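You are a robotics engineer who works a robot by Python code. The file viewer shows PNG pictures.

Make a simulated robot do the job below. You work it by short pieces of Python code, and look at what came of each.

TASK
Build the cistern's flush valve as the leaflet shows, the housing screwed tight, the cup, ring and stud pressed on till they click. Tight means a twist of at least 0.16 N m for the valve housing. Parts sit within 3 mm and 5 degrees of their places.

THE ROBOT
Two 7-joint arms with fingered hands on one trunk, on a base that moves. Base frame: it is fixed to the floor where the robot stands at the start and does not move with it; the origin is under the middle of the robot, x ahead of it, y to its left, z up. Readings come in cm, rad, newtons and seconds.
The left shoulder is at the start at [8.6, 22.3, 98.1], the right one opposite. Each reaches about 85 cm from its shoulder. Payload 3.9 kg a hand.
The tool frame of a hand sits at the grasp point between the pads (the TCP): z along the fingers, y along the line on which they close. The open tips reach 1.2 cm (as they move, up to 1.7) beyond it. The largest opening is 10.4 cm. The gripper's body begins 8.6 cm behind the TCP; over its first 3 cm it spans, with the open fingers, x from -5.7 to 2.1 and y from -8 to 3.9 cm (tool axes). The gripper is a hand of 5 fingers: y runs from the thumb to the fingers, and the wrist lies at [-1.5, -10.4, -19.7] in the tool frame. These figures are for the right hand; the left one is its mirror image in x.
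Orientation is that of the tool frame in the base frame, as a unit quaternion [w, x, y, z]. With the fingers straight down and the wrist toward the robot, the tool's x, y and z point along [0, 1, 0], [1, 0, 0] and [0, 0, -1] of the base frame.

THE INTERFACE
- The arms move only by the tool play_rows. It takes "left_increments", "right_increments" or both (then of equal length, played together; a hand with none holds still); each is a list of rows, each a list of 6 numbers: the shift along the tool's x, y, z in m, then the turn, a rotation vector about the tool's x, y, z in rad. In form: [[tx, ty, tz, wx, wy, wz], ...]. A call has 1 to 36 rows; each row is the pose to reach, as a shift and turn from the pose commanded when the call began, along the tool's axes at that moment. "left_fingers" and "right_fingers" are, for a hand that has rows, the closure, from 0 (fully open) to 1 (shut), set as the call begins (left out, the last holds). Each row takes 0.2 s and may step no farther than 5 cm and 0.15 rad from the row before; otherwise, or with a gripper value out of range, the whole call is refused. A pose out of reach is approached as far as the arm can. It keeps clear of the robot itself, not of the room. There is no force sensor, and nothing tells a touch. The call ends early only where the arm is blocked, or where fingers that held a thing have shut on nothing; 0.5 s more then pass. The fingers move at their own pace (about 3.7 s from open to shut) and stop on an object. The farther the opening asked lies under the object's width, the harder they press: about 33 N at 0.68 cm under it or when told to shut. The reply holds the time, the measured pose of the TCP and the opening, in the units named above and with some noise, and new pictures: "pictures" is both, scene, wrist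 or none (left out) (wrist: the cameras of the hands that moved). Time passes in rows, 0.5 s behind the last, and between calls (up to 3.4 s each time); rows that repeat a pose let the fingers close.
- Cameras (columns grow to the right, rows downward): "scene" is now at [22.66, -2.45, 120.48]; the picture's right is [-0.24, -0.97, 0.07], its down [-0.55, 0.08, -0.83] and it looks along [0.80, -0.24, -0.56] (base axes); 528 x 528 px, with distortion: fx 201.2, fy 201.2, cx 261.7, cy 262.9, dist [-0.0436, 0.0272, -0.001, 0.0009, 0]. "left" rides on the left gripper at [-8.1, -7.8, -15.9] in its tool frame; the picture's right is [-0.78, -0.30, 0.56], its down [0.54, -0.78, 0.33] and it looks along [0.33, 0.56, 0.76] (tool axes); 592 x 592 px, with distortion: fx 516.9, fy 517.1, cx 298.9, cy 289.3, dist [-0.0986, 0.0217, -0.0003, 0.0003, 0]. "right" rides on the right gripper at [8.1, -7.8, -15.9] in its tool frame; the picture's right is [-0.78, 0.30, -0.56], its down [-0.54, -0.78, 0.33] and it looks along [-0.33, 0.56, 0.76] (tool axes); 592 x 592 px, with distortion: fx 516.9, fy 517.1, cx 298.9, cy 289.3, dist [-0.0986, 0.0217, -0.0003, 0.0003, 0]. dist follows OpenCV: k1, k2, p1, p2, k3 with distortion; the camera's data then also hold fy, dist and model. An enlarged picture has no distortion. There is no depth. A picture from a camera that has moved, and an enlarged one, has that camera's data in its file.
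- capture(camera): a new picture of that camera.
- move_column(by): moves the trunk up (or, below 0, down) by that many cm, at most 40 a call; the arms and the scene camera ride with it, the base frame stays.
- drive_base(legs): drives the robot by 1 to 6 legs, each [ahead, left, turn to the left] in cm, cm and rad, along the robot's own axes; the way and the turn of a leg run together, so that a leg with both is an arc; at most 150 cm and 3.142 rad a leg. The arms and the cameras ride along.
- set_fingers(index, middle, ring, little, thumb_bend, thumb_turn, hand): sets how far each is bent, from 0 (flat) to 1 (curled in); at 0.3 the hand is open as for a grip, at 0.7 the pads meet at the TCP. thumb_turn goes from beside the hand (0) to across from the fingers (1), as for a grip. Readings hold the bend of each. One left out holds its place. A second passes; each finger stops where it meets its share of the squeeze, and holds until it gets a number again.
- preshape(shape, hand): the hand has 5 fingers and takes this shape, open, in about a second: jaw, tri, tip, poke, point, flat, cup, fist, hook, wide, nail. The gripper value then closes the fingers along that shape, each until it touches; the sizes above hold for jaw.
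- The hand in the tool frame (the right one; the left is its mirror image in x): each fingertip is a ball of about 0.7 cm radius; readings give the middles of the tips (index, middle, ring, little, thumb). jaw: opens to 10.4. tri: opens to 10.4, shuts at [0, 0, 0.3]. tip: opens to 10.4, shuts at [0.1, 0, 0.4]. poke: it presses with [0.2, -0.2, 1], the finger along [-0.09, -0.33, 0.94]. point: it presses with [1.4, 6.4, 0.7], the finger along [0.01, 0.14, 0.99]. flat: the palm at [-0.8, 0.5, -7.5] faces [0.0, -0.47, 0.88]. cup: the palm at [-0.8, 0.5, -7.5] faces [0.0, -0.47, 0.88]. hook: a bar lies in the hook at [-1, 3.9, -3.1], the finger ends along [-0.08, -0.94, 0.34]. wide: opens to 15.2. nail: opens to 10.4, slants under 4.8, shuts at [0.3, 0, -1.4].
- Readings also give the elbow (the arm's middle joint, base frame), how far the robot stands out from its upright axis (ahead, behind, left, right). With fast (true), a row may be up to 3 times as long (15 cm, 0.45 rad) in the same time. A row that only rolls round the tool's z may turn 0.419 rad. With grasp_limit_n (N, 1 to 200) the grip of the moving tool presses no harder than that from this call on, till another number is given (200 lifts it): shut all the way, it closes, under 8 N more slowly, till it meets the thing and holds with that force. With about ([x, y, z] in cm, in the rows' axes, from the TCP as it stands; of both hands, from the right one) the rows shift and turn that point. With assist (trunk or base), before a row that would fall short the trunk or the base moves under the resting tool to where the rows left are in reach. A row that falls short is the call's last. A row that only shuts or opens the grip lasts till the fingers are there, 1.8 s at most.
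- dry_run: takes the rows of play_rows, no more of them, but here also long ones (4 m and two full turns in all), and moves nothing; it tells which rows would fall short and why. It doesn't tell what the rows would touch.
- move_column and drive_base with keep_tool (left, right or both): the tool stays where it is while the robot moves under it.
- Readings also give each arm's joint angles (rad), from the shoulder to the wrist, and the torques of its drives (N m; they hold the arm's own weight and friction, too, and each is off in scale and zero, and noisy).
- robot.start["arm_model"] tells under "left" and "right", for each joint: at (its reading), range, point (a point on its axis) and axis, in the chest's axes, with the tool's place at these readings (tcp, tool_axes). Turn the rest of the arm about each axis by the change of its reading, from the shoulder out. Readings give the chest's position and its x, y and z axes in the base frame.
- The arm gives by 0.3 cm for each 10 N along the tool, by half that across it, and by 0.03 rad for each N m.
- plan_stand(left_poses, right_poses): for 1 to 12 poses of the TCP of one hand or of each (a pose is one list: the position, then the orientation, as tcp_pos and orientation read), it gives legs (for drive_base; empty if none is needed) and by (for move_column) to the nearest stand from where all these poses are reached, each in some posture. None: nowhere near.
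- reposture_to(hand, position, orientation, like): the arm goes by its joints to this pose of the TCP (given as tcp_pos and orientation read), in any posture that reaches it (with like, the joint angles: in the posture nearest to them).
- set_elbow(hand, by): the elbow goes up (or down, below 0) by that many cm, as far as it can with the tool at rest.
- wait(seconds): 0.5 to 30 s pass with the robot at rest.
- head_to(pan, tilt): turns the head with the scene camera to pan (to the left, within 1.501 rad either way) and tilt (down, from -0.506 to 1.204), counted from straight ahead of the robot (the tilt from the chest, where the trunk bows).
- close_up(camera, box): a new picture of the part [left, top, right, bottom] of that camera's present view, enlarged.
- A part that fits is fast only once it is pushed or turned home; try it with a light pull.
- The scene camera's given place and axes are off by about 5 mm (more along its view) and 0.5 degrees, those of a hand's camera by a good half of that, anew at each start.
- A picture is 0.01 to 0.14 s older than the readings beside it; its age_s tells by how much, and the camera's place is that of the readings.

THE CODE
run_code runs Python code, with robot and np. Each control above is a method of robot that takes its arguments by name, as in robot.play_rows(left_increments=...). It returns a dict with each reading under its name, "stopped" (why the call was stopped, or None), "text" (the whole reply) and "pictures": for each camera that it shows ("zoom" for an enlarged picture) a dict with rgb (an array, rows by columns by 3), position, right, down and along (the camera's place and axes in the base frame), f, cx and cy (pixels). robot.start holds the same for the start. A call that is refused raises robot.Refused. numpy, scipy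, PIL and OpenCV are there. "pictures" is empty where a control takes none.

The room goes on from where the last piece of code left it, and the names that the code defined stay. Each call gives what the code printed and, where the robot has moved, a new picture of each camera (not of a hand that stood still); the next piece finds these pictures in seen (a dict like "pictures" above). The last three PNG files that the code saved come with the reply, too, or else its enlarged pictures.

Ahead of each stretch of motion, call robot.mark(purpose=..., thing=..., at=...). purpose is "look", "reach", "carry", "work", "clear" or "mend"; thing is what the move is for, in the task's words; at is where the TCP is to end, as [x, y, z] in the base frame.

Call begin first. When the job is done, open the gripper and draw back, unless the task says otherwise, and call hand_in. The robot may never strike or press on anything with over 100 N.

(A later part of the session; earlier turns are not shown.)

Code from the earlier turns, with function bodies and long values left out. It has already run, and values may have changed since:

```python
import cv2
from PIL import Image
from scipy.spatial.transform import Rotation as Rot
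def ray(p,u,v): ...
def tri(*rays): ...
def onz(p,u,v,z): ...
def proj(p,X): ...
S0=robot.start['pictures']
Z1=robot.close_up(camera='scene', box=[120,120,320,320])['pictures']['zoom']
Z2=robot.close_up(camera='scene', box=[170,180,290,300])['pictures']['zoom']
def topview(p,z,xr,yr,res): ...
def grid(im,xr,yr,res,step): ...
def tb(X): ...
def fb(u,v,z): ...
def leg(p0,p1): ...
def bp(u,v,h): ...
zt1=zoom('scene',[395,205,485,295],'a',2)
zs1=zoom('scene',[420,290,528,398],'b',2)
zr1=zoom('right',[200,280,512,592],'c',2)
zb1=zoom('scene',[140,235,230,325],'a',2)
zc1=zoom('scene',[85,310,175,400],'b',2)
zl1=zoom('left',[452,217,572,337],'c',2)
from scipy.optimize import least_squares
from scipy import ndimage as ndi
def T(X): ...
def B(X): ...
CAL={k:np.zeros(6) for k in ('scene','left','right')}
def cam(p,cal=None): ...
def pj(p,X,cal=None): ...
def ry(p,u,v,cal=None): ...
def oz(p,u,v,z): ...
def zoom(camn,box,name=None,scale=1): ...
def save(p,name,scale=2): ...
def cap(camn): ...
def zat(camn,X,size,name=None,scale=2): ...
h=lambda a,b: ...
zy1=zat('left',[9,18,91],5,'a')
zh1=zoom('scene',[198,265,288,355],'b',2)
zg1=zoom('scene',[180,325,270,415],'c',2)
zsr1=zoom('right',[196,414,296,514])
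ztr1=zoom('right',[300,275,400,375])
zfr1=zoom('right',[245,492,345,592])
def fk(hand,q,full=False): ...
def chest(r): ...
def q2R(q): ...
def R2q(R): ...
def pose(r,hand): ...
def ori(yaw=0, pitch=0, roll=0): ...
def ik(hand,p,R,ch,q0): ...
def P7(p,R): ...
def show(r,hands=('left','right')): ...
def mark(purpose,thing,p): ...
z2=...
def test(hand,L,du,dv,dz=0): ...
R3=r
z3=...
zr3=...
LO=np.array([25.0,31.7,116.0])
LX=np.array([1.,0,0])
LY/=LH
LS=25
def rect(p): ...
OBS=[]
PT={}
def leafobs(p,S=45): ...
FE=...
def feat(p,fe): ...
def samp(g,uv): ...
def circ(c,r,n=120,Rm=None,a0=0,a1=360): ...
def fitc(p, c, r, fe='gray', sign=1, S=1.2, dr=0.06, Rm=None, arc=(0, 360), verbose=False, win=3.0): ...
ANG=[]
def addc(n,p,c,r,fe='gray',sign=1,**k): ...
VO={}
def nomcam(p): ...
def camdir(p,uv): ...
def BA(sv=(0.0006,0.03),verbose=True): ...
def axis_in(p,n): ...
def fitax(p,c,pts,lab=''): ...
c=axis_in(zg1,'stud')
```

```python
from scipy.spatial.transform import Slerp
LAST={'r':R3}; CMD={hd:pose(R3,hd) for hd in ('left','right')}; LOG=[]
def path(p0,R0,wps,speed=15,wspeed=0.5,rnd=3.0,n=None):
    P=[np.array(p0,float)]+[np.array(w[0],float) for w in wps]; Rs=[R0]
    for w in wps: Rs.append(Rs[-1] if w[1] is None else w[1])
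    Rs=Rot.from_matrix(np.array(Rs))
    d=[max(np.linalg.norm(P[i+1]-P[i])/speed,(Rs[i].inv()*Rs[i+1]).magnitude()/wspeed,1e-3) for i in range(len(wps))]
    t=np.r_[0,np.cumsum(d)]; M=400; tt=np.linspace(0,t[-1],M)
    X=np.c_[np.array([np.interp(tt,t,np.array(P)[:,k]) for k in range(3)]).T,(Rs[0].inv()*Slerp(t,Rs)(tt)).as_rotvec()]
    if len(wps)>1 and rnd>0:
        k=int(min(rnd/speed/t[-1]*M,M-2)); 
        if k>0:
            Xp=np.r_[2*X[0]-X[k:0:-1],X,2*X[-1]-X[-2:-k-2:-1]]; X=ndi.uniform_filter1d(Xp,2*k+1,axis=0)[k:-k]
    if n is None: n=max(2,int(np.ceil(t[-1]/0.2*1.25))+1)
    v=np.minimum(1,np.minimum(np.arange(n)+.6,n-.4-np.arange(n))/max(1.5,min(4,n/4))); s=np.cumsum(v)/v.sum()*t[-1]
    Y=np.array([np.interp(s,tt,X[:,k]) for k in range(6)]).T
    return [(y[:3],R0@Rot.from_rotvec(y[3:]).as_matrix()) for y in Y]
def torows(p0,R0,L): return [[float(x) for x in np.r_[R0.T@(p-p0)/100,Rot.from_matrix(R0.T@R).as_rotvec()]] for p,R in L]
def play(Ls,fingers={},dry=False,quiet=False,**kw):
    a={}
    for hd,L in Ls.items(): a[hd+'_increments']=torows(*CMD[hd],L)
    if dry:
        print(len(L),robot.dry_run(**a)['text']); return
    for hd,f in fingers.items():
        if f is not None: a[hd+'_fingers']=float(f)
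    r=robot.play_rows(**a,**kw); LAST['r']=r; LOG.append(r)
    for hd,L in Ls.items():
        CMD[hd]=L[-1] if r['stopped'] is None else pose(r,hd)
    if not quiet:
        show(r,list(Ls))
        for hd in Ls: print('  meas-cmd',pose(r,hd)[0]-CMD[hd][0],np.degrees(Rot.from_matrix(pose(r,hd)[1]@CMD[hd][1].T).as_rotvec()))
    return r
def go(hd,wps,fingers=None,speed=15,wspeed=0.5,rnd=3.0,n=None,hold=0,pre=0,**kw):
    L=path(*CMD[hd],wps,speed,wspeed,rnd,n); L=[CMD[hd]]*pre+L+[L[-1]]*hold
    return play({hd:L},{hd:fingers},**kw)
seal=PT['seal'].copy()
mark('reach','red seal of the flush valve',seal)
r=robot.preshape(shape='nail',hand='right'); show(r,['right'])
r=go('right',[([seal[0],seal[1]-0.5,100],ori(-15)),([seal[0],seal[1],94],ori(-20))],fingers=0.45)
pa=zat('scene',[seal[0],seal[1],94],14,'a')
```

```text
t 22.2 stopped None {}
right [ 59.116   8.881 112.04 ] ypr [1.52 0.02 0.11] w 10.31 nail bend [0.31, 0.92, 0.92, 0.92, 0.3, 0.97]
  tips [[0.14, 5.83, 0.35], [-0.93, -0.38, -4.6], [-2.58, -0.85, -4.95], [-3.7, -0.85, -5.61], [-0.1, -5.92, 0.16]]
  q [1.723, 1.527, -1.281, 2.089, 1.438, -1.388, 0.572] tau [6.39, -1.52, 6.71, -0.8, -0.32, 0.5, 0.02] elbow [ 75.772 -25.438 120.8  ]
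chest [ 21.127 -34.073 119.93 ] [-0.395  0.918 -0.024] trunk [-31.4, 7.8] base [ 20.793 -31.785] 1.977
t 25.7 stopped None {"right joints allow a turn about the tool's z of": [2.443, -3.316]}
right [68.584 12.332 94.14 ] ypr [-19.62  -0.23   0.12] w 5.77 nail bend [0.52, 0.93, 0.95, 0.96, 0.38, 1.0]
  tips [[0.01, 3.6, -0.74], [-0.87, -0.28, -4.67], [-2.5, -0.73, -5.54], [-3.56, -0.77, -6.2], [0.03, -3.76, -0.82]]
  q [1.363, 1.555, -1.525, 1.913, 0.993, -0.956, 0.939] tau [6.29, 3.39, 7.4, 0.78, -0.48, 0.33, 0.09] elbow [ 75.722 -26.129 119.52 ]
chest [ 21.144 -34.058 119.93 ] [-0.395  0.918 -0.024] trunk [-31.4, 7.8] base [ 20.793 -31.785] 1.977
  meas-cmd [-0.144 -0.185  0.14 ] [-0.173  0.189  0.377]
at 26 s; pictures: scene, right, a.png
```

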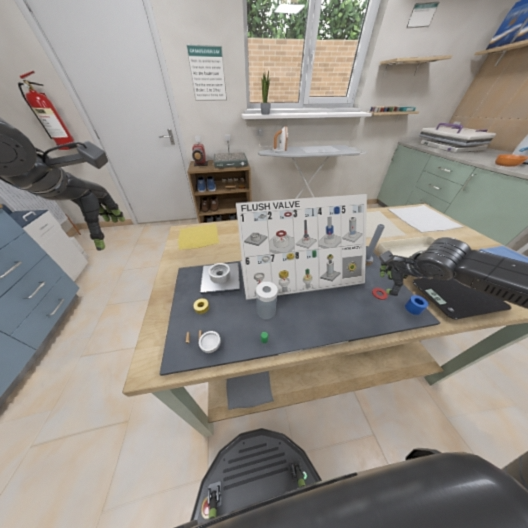

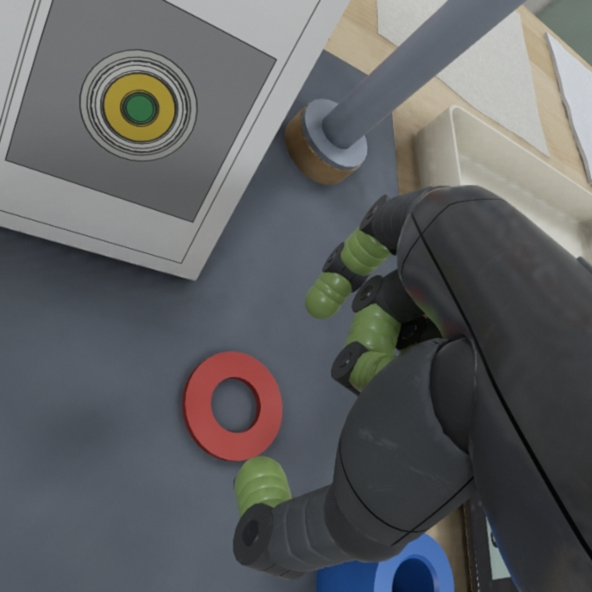

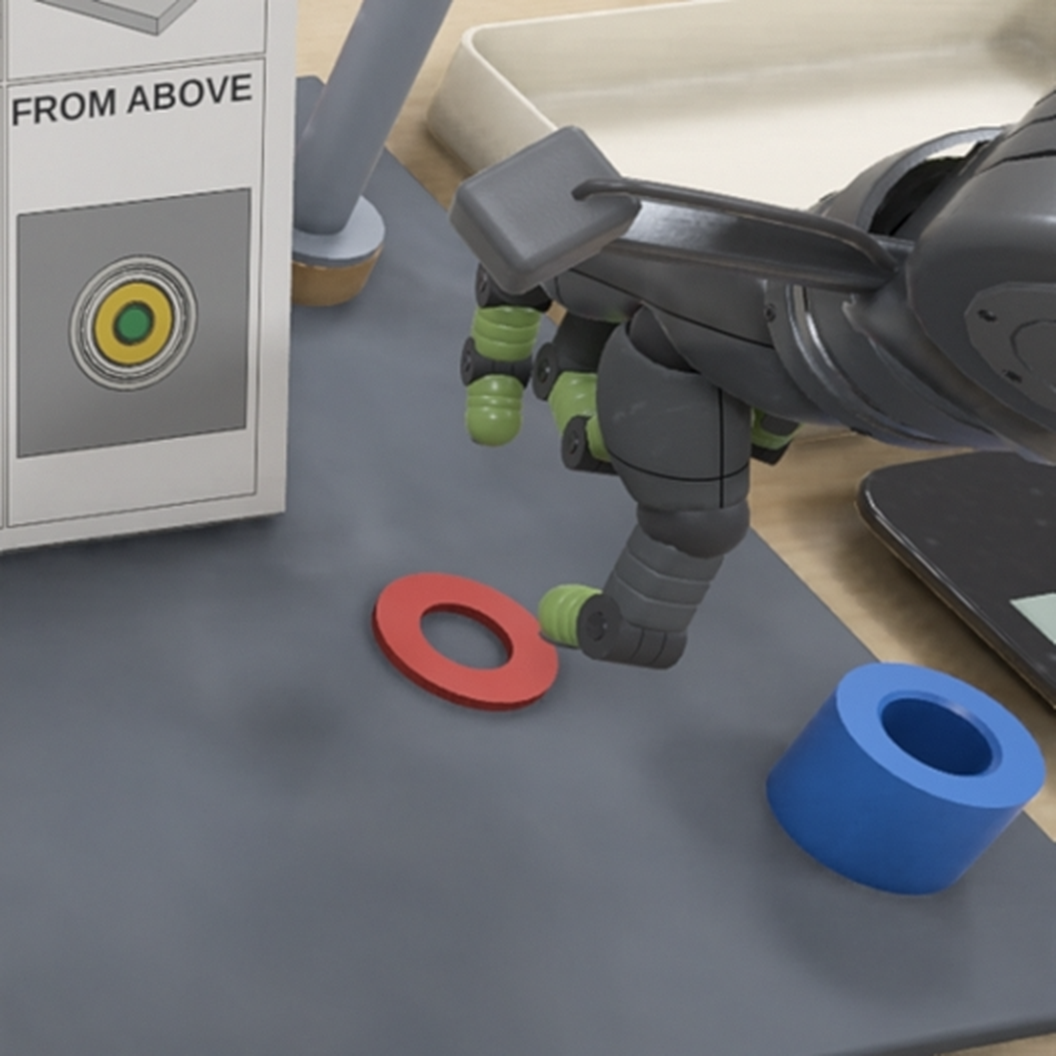

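```python
def tag(p,view): p['st']=2;p['view']=view; return p
zr4=[tag(zoom('right',b),'right4') for b in ([0,0,300,300],[168,340,298,470],[270,80,390,200],[300,0,540,240],[280,230,400,350],[215,440,335,560])]
print(leafobs(zr4[0]))
addc('seal',zr4[1],seal,2.35,'red')
zt3=tag(zoom('scene',[330,200,418,288],'b',2),'scene3')
BA()
save(zr4[2],'a'); save(zr4[3],'c')
```

```text
0
seal right4 [68.914 12.691 89.438] r 2.367 n 160 med 0.24
scene [-0.133 -0.134  0.041] [-0.201  0.133 -0.319] sd [0.057 0.082 0.084] [0.14  0.119 0.127]
left [ 0.137 -0.085 -0.041] [-0.108 -0.169 -0.073] sd [0.227 0.239 0.154] [0.185 0.187 0.174]
right [ 0.214  0.196 -0.34 ] [0.196 0.183 0.557] sd [0.081 0.088 0.101] [0.134 0.121 0.146]
stands [-0.061  0.09  -0.     0.077 -0.027  0.   ] rms 0.2384866201119744
  left1 [ 0.002 -0.001 -0.001] [-0.002 -0.002 -0.   ]
  right0 [ 0.015 -0.042 -0.005] [-0.034 -0.011 -0.013]
  right1 [-0.007  0.027  0.03 ] [ 0.122 -0.042 -0.025]
  right3 [ 0.006  0.033 -0.032] [0.01  0.034 0.067]
  right4 [-0.01  -0.017  0.003] [-0.038  0.019 -0.006]
  scene0 [ 0.005  0.047 -0.001] [ 0.035 -0.005  0.015]
  scene1 [-0.011 -0.014 -0.011] [-0.013  0.007 -0.037]
  scene2 [ 0.013 -0.01  -0.001] [-0.004 -0.006 -0.003]
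  scene3 [-0.008 -0.017  0.013] [-0.014  0.005  0.021]
base [16.602 28.698 93.839] sd [0.147 0.139 0.171] r 3.596 [0.5 0.3 0.6 0.2 0.2]
ring [10.368 17.17  90.952] sd [0.143 0.133 0.169] r 2.205 [0.7 0.4 0.3 0.2 0.9 1. ]
cup [13.361  4.188 91.959] sd [0.137 0.121 0.165] r 2.705 [0.2 0.1 0.1 0.2 0.5]
stud [27.769  3.287 92.062] sd [0.133 0.118 0.172] r 0.860 [0.2 0.5 0.3]
hous [30.056 12.469 99.545] sd [0.134 0.12  0.165] r 2.928 [0.4 0.6 0.3 0.3]
seal [69.045 12.459 89.577] sd [0.135 0.122 0.165] r 2.358 [0.5 0.1 0.7 0.7 0.7 0.3]
float [75.995  5.178 92.949] sd [0.143 0.12  0.165] r 2.287 [0.3 0.5 0.4 0.4]
at 26 s; pictures: b.png, a.png, c.png
```

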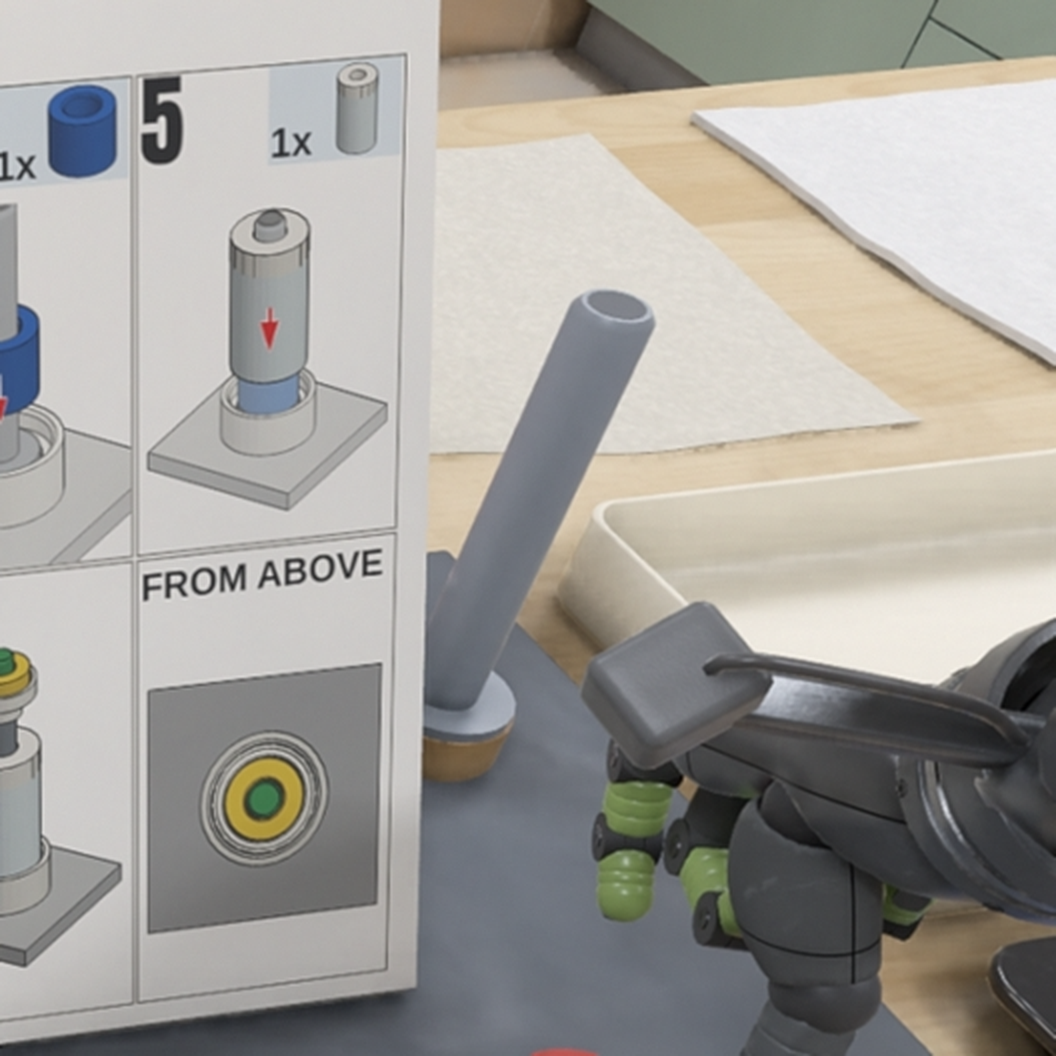

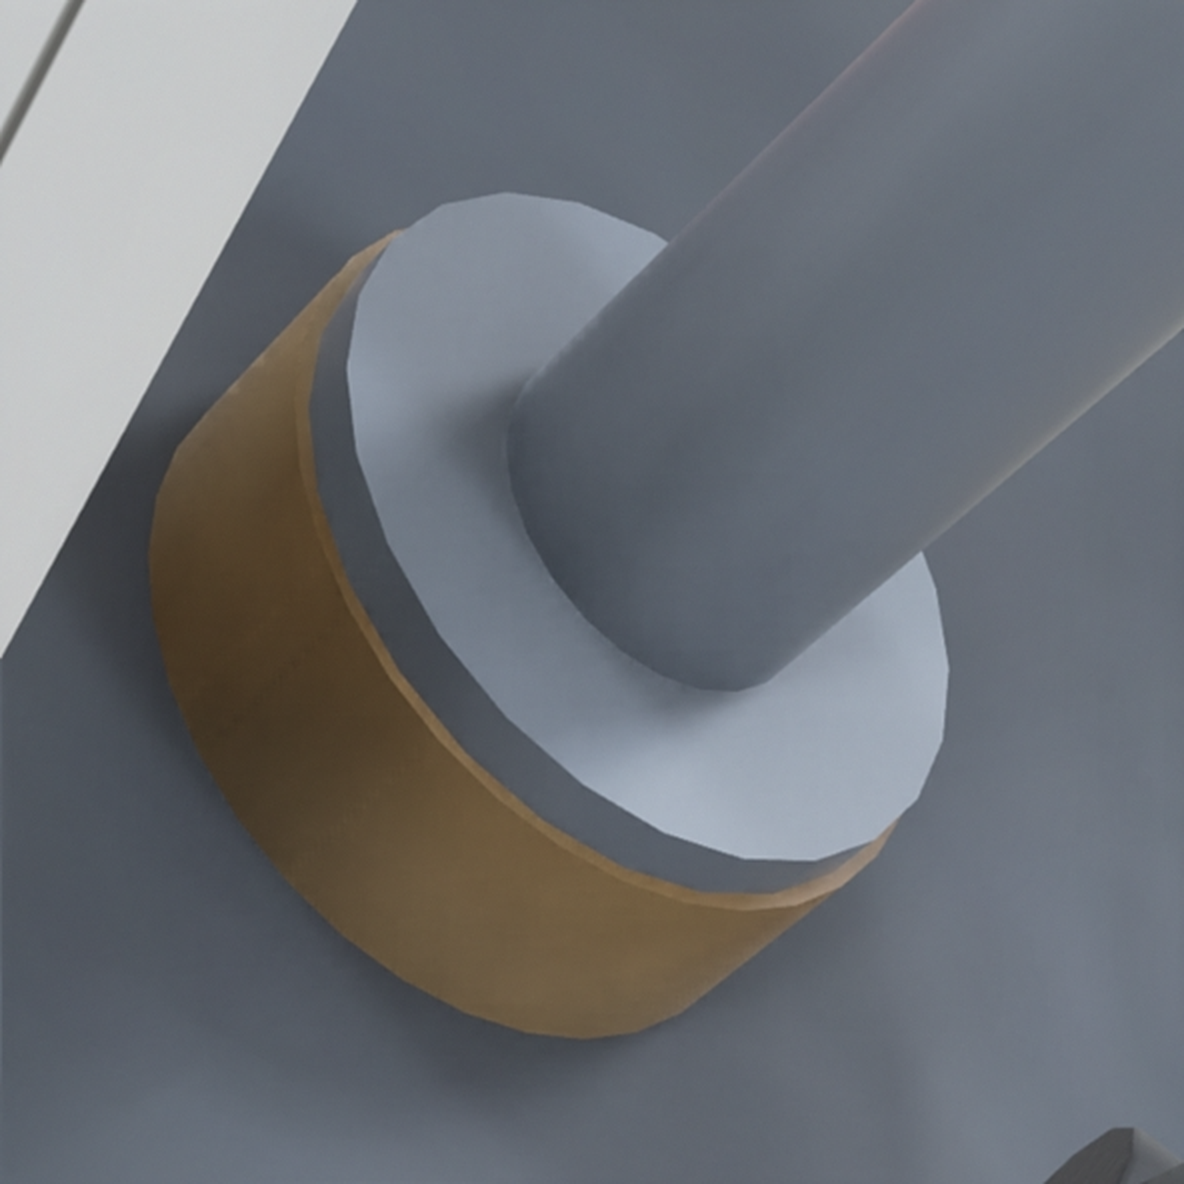

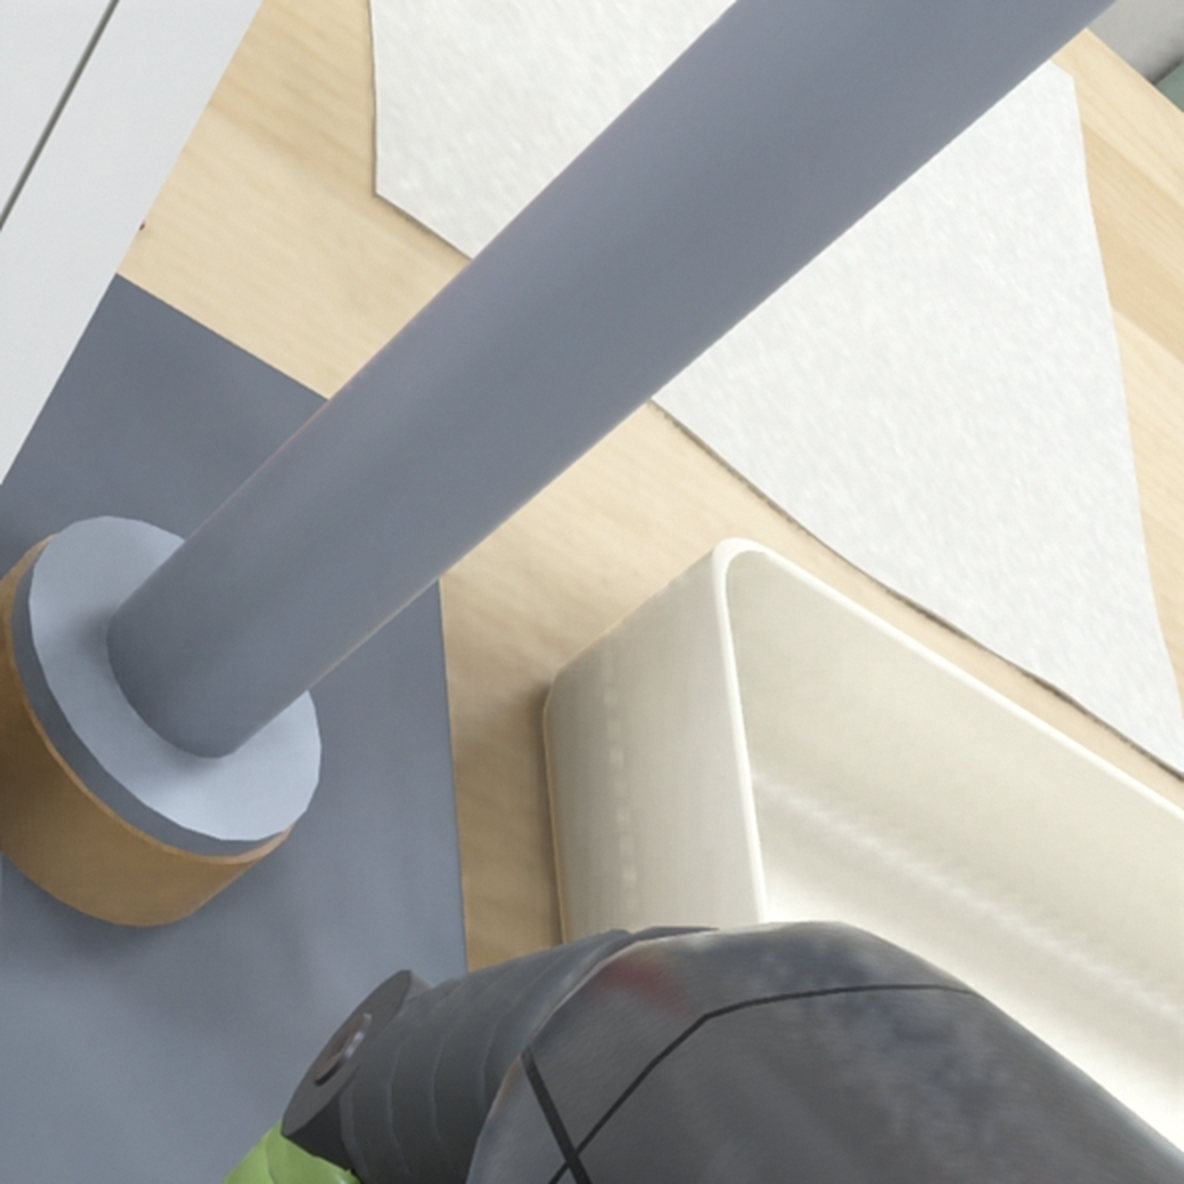

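```python
def refit_leaf():
    global LO,LX,LY
    ns=[n for n in PT if n[0]=='L' and len({p['view'] for p,m,_ in OBS if m==n})>=3]
    A=np.array([[1]+[int(s)/LS for s in n[1:].split('_')] for n in ns]); X=np.array([PT[n] for n in ns])
    so=np.linalg.lstsq(A,X,rcond=None)[0]; LO,LX,LY=so; print(so,np.abs(A@so-X).max())
refit_leaf(); print(leafobs(zr4[0]))
for p in (zr4[2],ztr1,zr3[4],zt3,zt1): addc('flange',p,[73.1,28,91.6],2.2,'blue',S=0.7)
for p in (zt3,zt1): addc('tubetop',p,[73,28,105.8],0.8,'blue',sign=-1,S=0.7,dr=0.15,win=2)
BA(verbose=False)
def tipsw(r,hd):
    p,R=pose(r,hd); return p+np.array(r[hd+'_fingertips'])@R.T
def overlay(p,curves,name,scale=2):
    im=cv2.resize(p['rgb'],None,fx=scale,fy=scale,interpolation=cv2.INTER_CUBIC)
    cols=[(255,0,255),(0,255,255),(255,128,0),(0,255,0)]
    for k,C in enumerate(curves):
        for uv in (pj(p,C) if np.shape(C)[-1]==3 else C):
            q=(uv+.5)*scale-.5
            if np.abs(q).max()<5000: cv2.circle(im,(int(round(q[0])),int(round(q[1]))),1,cols[k%4],-1)
    Image.fromarray(im).save(name+'.png')
def ball(p,c,r=0.7):
    d=c-cam(p)[0]; d/=np.linalg.norm(d); a=np.cross(d,[0,0,1]); a/=np.linalg.norm(a)
    return circ(c,r,40,np.array([a,np.cross(d,a),d]).T)
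tw=tipsw(r,'right')
overlay(zr4[4],[ball(zr4[4],tw[0])],'a',1); overlay(zr4[5],[ball(zr4[5],tw[4])],'b',1); overlay(pa,[ball(pa,tw[0]),ball(pa,tw[4])],'c')
```

```text
[[ 24.204  32.909 115.861]
 [  1.038  -0.004  -0.   ]
 [  0.009  -0.521  -0.898]] 0.13117112791364605
0
flange right4 [73.22 28.3  91.6 ] r 2.246 n 131 med 0.31
flange right1 [73.151 28.214 91.6  ] r 2.256 n 132 med 0.24
flange right3 [73.206 28.34  91.6  ] r 2.264 n 132 med 0.26
flange scene3 [73.282 28.115 91.6  ] r 2.078 n 76 med 0.57
flange scene1 [73.016 28.114 91.6  ] r 2.264 n 67 med 0.09
tubetop scene3 [ 73.57  28.74 105.8 ] r 0.790 n 160 med 0.08
tubetop scene1 [ 73.46  28.58 105.8 ] r 0.782 n 118 med 0.13
scene [-0.132 -0.142  0.032] [-0.18   0.14  -0.288] sd [0.056 0.082 0.082] [0.138 0.118 0.125]
left [ 0.139 -0.075 -0.058] [-0.091 -0.178 -0.054] sd [0.228 0.238 0.154] [0.183 0.188 0.174]
right [ 0.176  0.204 -0.333] [0.189 0.153 0.593] sd [0.079 0.084 0.098] [0.133 0.118 0.145]
stands [-0.084  0.056 -0.     0.083 -0.027  0.   ] rms 0.3507389591959092
base [16.607 28.707 93.825] sd [0.146 0.138 0.172] r 3.595 [0.5 0.3 0.6 0.1 0.1]
ring [10.38  17.179 90.94 ] sd [0.142 0.132 0.17 ] r 2.205 [0.7 0.4 0.2 0.2 1.  1. ]
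cup [13.375  4.201 91.944] sd [0.136 0.12  0.165] r 2.704 [0.2 0.1 0.2 0.3 0.4]
stud [27.781  3.302 92.056] sd [0.131 0.117 0.172] r 0.859 [0.2 0.6 0.4]
hous [30.063 12.486 99.531] sd [0.133 0.119 0.165] r 2.927 [0.4 0.6 0.4 0.3]
seal [69.04  12.476 89.579] sd [0.132 0.121 0.164] r 2.356 [0.7 0.2 0.7 1.  0.6 0.7]
float [75.979  5.199 92.958] sd [0.139 0.12  0.164] r 2.286 [0.2 0.5 0.3 0.4]
flange [73.464 28.638 91.224] sd [0.143 0.147 0.174] r 2.283 [0.7 0.8 0.3 6.7 1.1]
tubetop [ 73.594  28.823 105.713] sd [0.175 0.173 0.167] r 0.788 [0.6 0.5]
at 26 s; pictures: a.png, b.png, c.png
```

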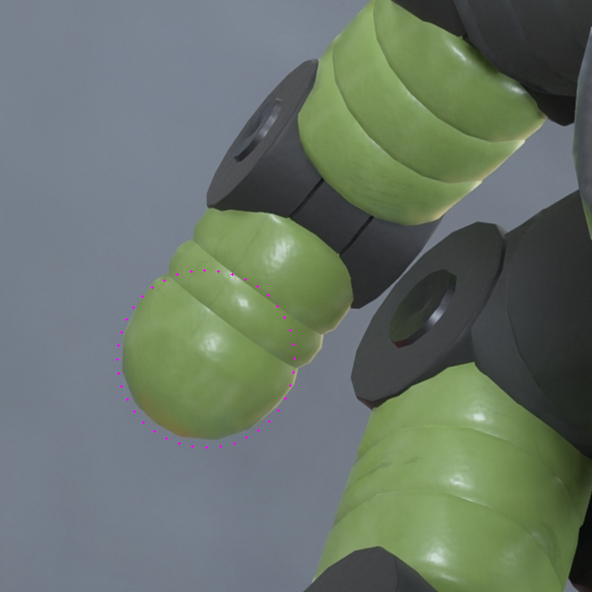

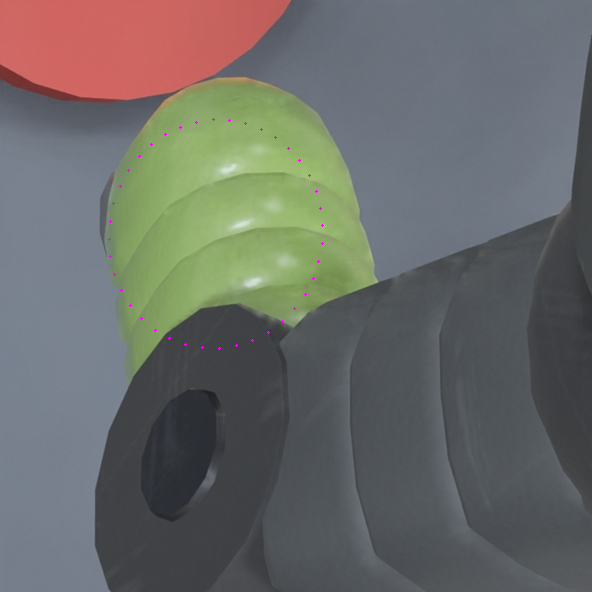

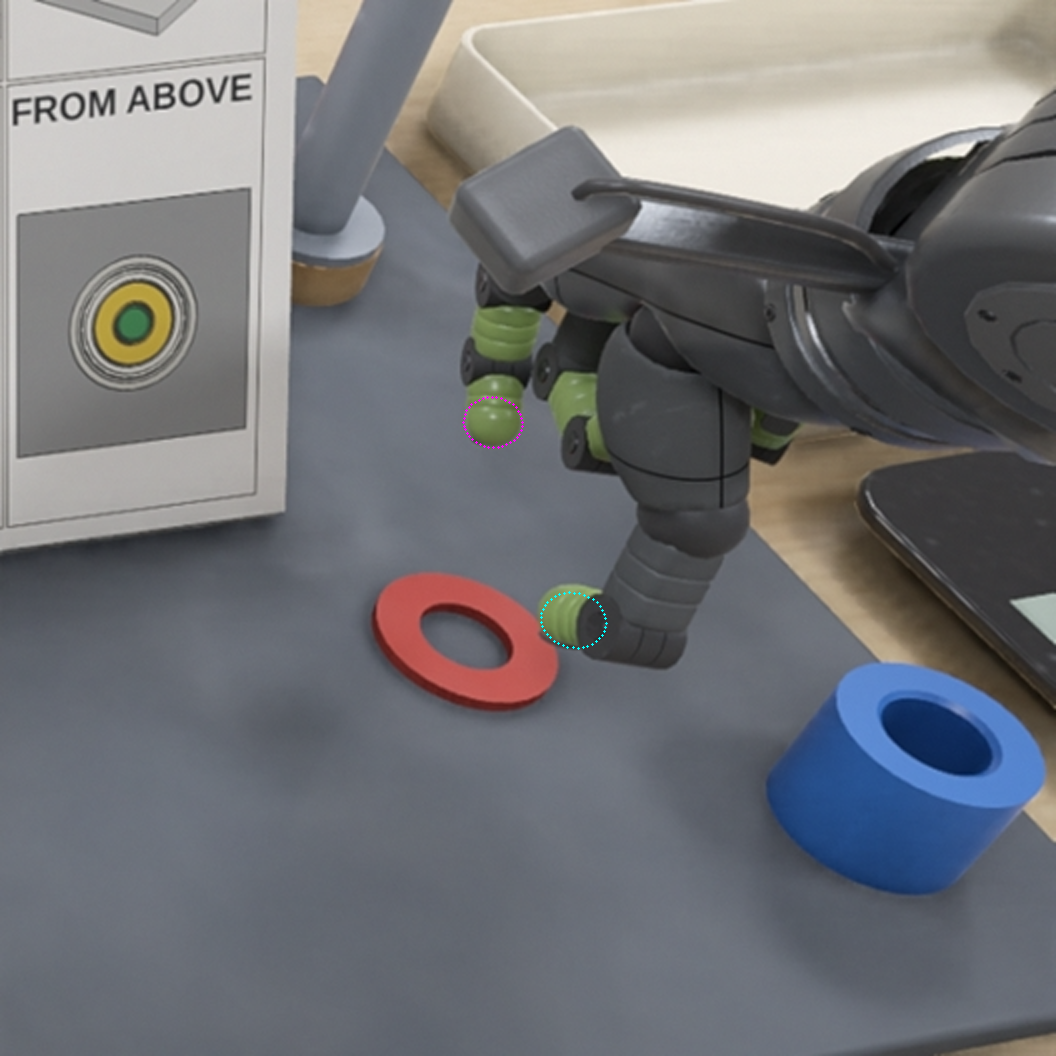

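```python
OBS[:]=[o for o in OBS if not(o[0] is zt3 and o[1]=='flange')]; ANG[:]=[o for o in ANG if not(o[0] is zt3 and o[1]=='flange')]
def sync(hd): CMD[hd]=pose(LAST['r'],hd)
sync('right'); seal=PT['seal'].copy()
mark('reach','red seal of the flush valve',[seal[0],seal[1],89])
r=go('right',[([seal[0],seal[1],91.5],ori(-20)),([seal[0],seal[1],89.45],ori(-20))],fingers=0.485,speed=6,rnd=1)
pa=zat('scene',[seal[0],seal[1],91],8,'a'); pb=zat('right',seal,9,'b')
print(tipsw(r,'right')[[0,4]])
```

```text
t 27.3 stopped None {"right joints allow a turn about the tool's z of": [2.443, -3.316]}
right [68.945 12.586 89.53 ] ypr [-20.2    0.11  -0.23] w 5.42 nail bend [0.55, 0.93, 0.95, 0.96, 0.38, 1.0]
  tips [[-0.03, 3.31, -1.02], [-0.9, -0.38, -4.78], [-2.57, -0.69, -5.65], [-3.67, -0.83, -6.19], [0.11, -3.43, -1.07]]
  q [1.274, 1.518, -1.578, 1.866, 0.873, -0.848, 1.044] tau [6.76, 3.61, 7.29, 0.46, -0.31, 0.38, 0.01] elbow [ 75.941 -25.097 118.63 ]
chest [ 21.144 -34.058 119.93 ] [-0.395  0.918 -0.024] trunk [-31.4, 7.8] base [ 20.793 -31.785] 1.977
  meas-cmd [-0.095  0.11   0.08 ] [ 0.025 -0.255 -0.196]
[[70.111 15.682 90.557]
 [67.653  9.405 90.593]]
at 27 s; pictures: scene, right, a.png, b.png
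```

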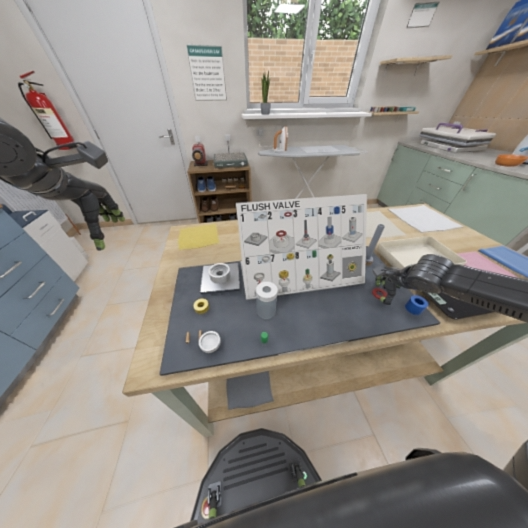

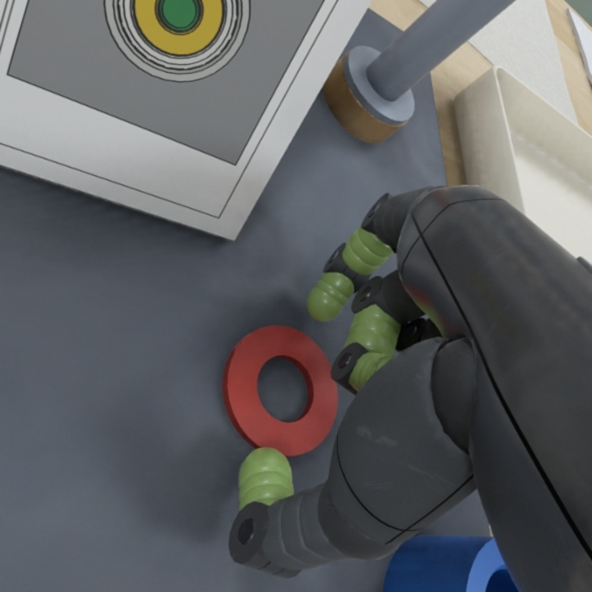

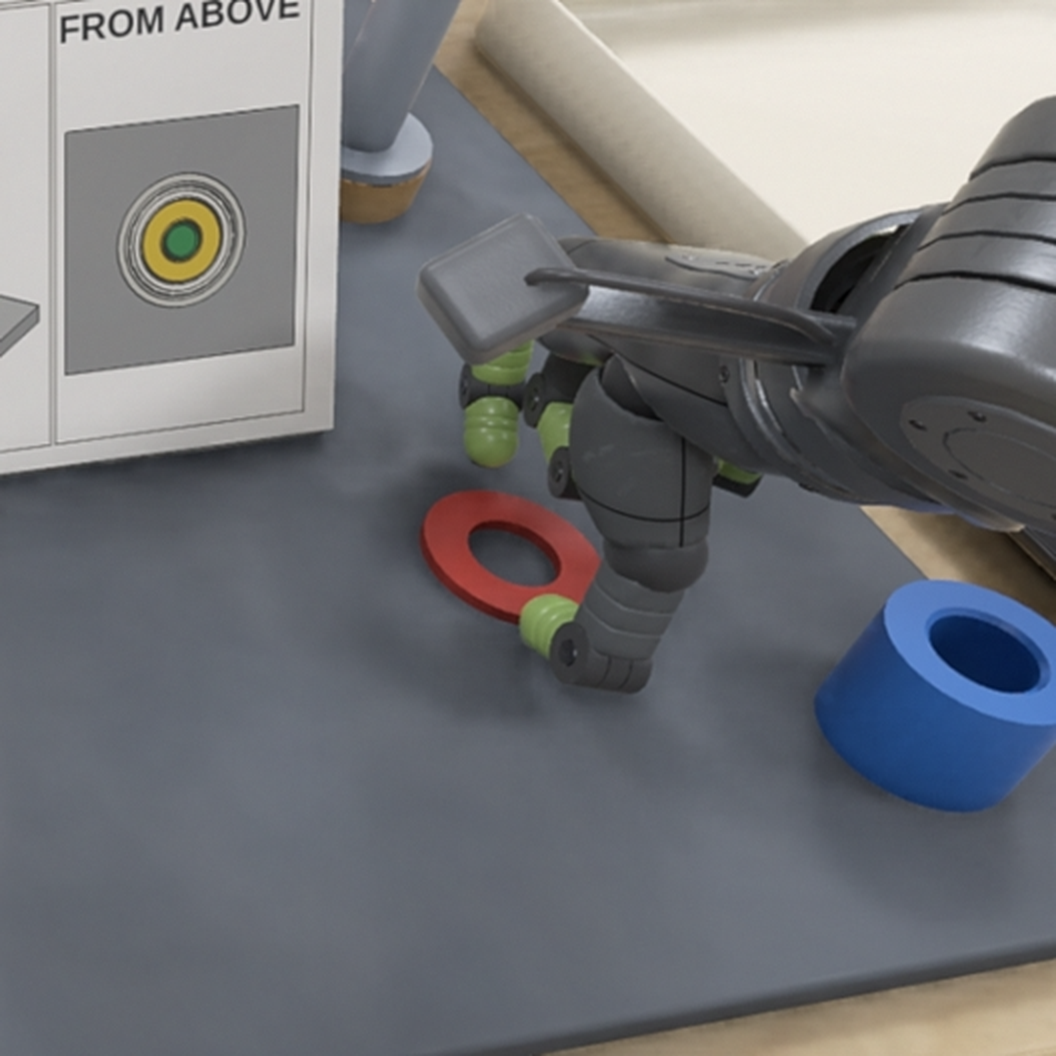

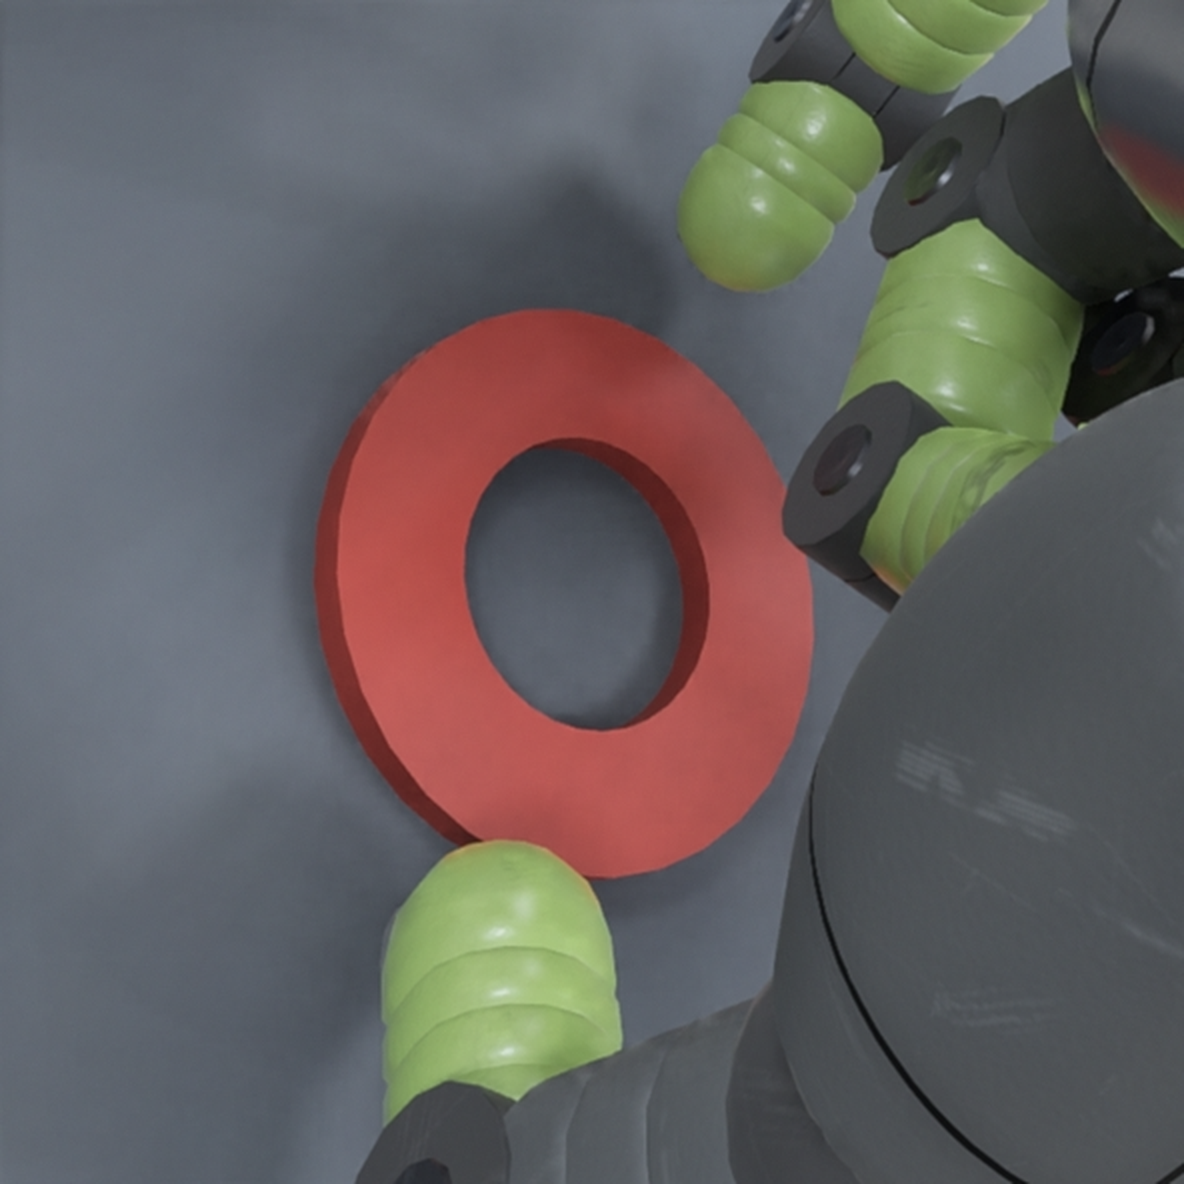

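```python
tag(pb,'right5'); i=addc('seal',pb,seal,2.35,'red')
sync('right')
r=go('right',[([seal[0]+0.06,seal[1]-0.03,88.75],ori(-20))],speed=3)
print(tipsw(r,'right')[[0,4]]); pb=zat('right',seal,9,'b')
```

```text
seal right5 [68.992 12.476 89.579] r 2.351 n 141 med 0.15
t 28.4 stopped None {"right joints allow a turn about the tool's z of": [2.443, -3.316]}
right [69.121 12.516 89.09 ] ypr [-20.2    0.34  -0.23] w 5.37 nail bend [0.55, 0.93, 0.95, 0.96, 0.38, 1.0]
  tips [[0.05, 3.38, -1.06], [-0.9, -0.38, -4.78], [-2.57, -0.69, -5.65], [-3.67, -0.83, -6.19], [-0.02, -3.42, -1.01]]
  q [1.262, 1.517, -1.583, 1.862, 0.855, -0.831, 1.058] tau [4.64, 4.51, 5.11, 0.79, -0.26, 0.02, 0.0] elbow [ 75.72  -25.245 118.48 ]
chest [ 21.088 -34.089 119.94 ] [-0.395  0.918 -0.024] trunk [-31.4, 7.8] base [ 20.793 -31.785] 1.977
  meas-cmd [0.021 0.07  0.34 ] [ 0.239 -0.337 -0.196]
[[70.235 15.701 90.17 ]
 [67.953  9.295 90.08 ]]
at 28 s; pictures: scene, right, b.png
```

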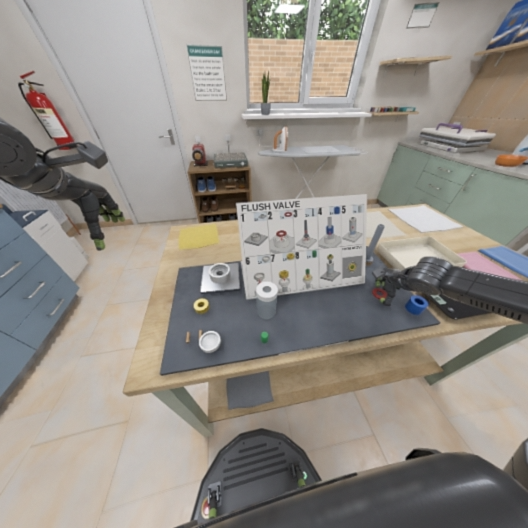

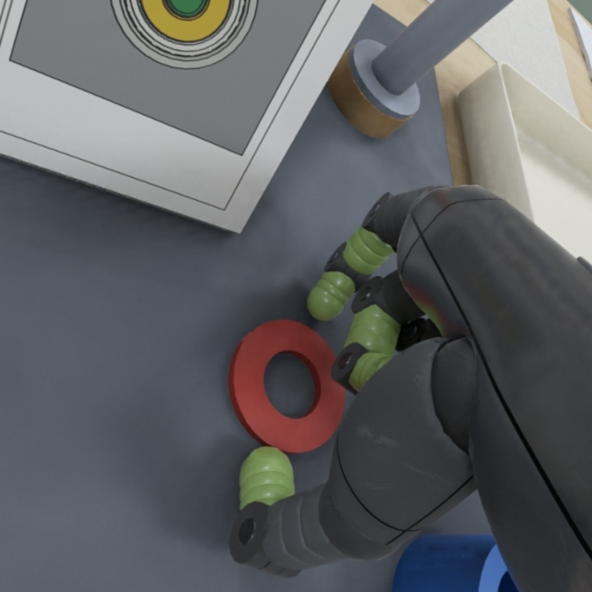

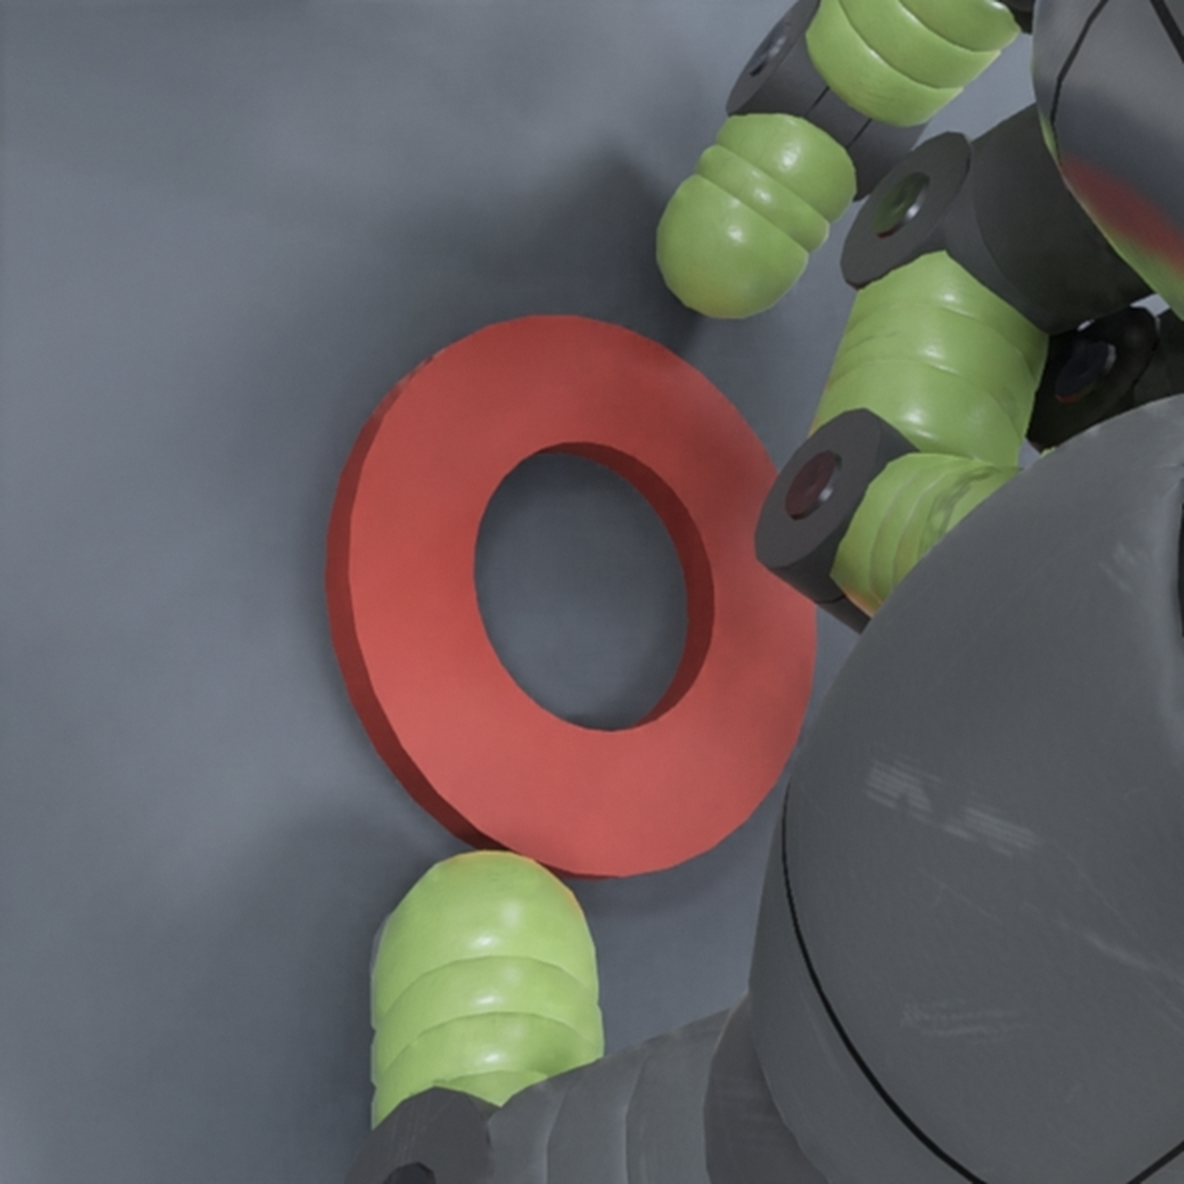

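```python
p0,R0=CMD['right']
r=play({'right':[(p0+[0,0,-0.05*min(k,3)],R0) for k in range(1,8)]},{'right':1.0},grasp_limit_n=5)
print(tipsw(r,'right')[[0,4]]); pb=zat('right',seal,9,'b'); pa=zat('scene',[seal[0],seal[1],91],8,'a')
```

```text
t 30.6 stopped None {"right joints allow a turn about the tool's z of": [2.443, -0.349]}
right [69.166 12.412 88.67 ] ypr [-20.19   0.34  -0.35] w 4.09 nail bend [0.65, 1.0, 1.0, 1.0, 0.42, 1.0]
  tips [[0.08, 2.71, -1.41], [-0.88, -0.4, -5.72], [-2.54, -0.62, -6.36], [-3.62, -0.63, -6.96], [0.04, -2.84, -1.48]]
  q [1.255, 1.515, -1.587, 1.854, 0.852, -0.82, 1.058] tau [5.23, 4.43, 5.5, 0.39, -0.39, 0.18, 0.06] elbow [ 75.72  -25.245 118.48 ]
chest [ 21.074 -34.019 119.92 ] [-0.395  0.918 -0.024] trunk [-31.4, 7.8] base [ 20.789 -31.794] 1.977
  meas-cmd [ 0.066 -0.034  0.07 ] [ 0.198 -0.444 -0.196]
[[70.015 14.978 90.095]
 [68.136  9.755 90.133]]
at 31 s; pictures: scene, right, b.png, a.png
```

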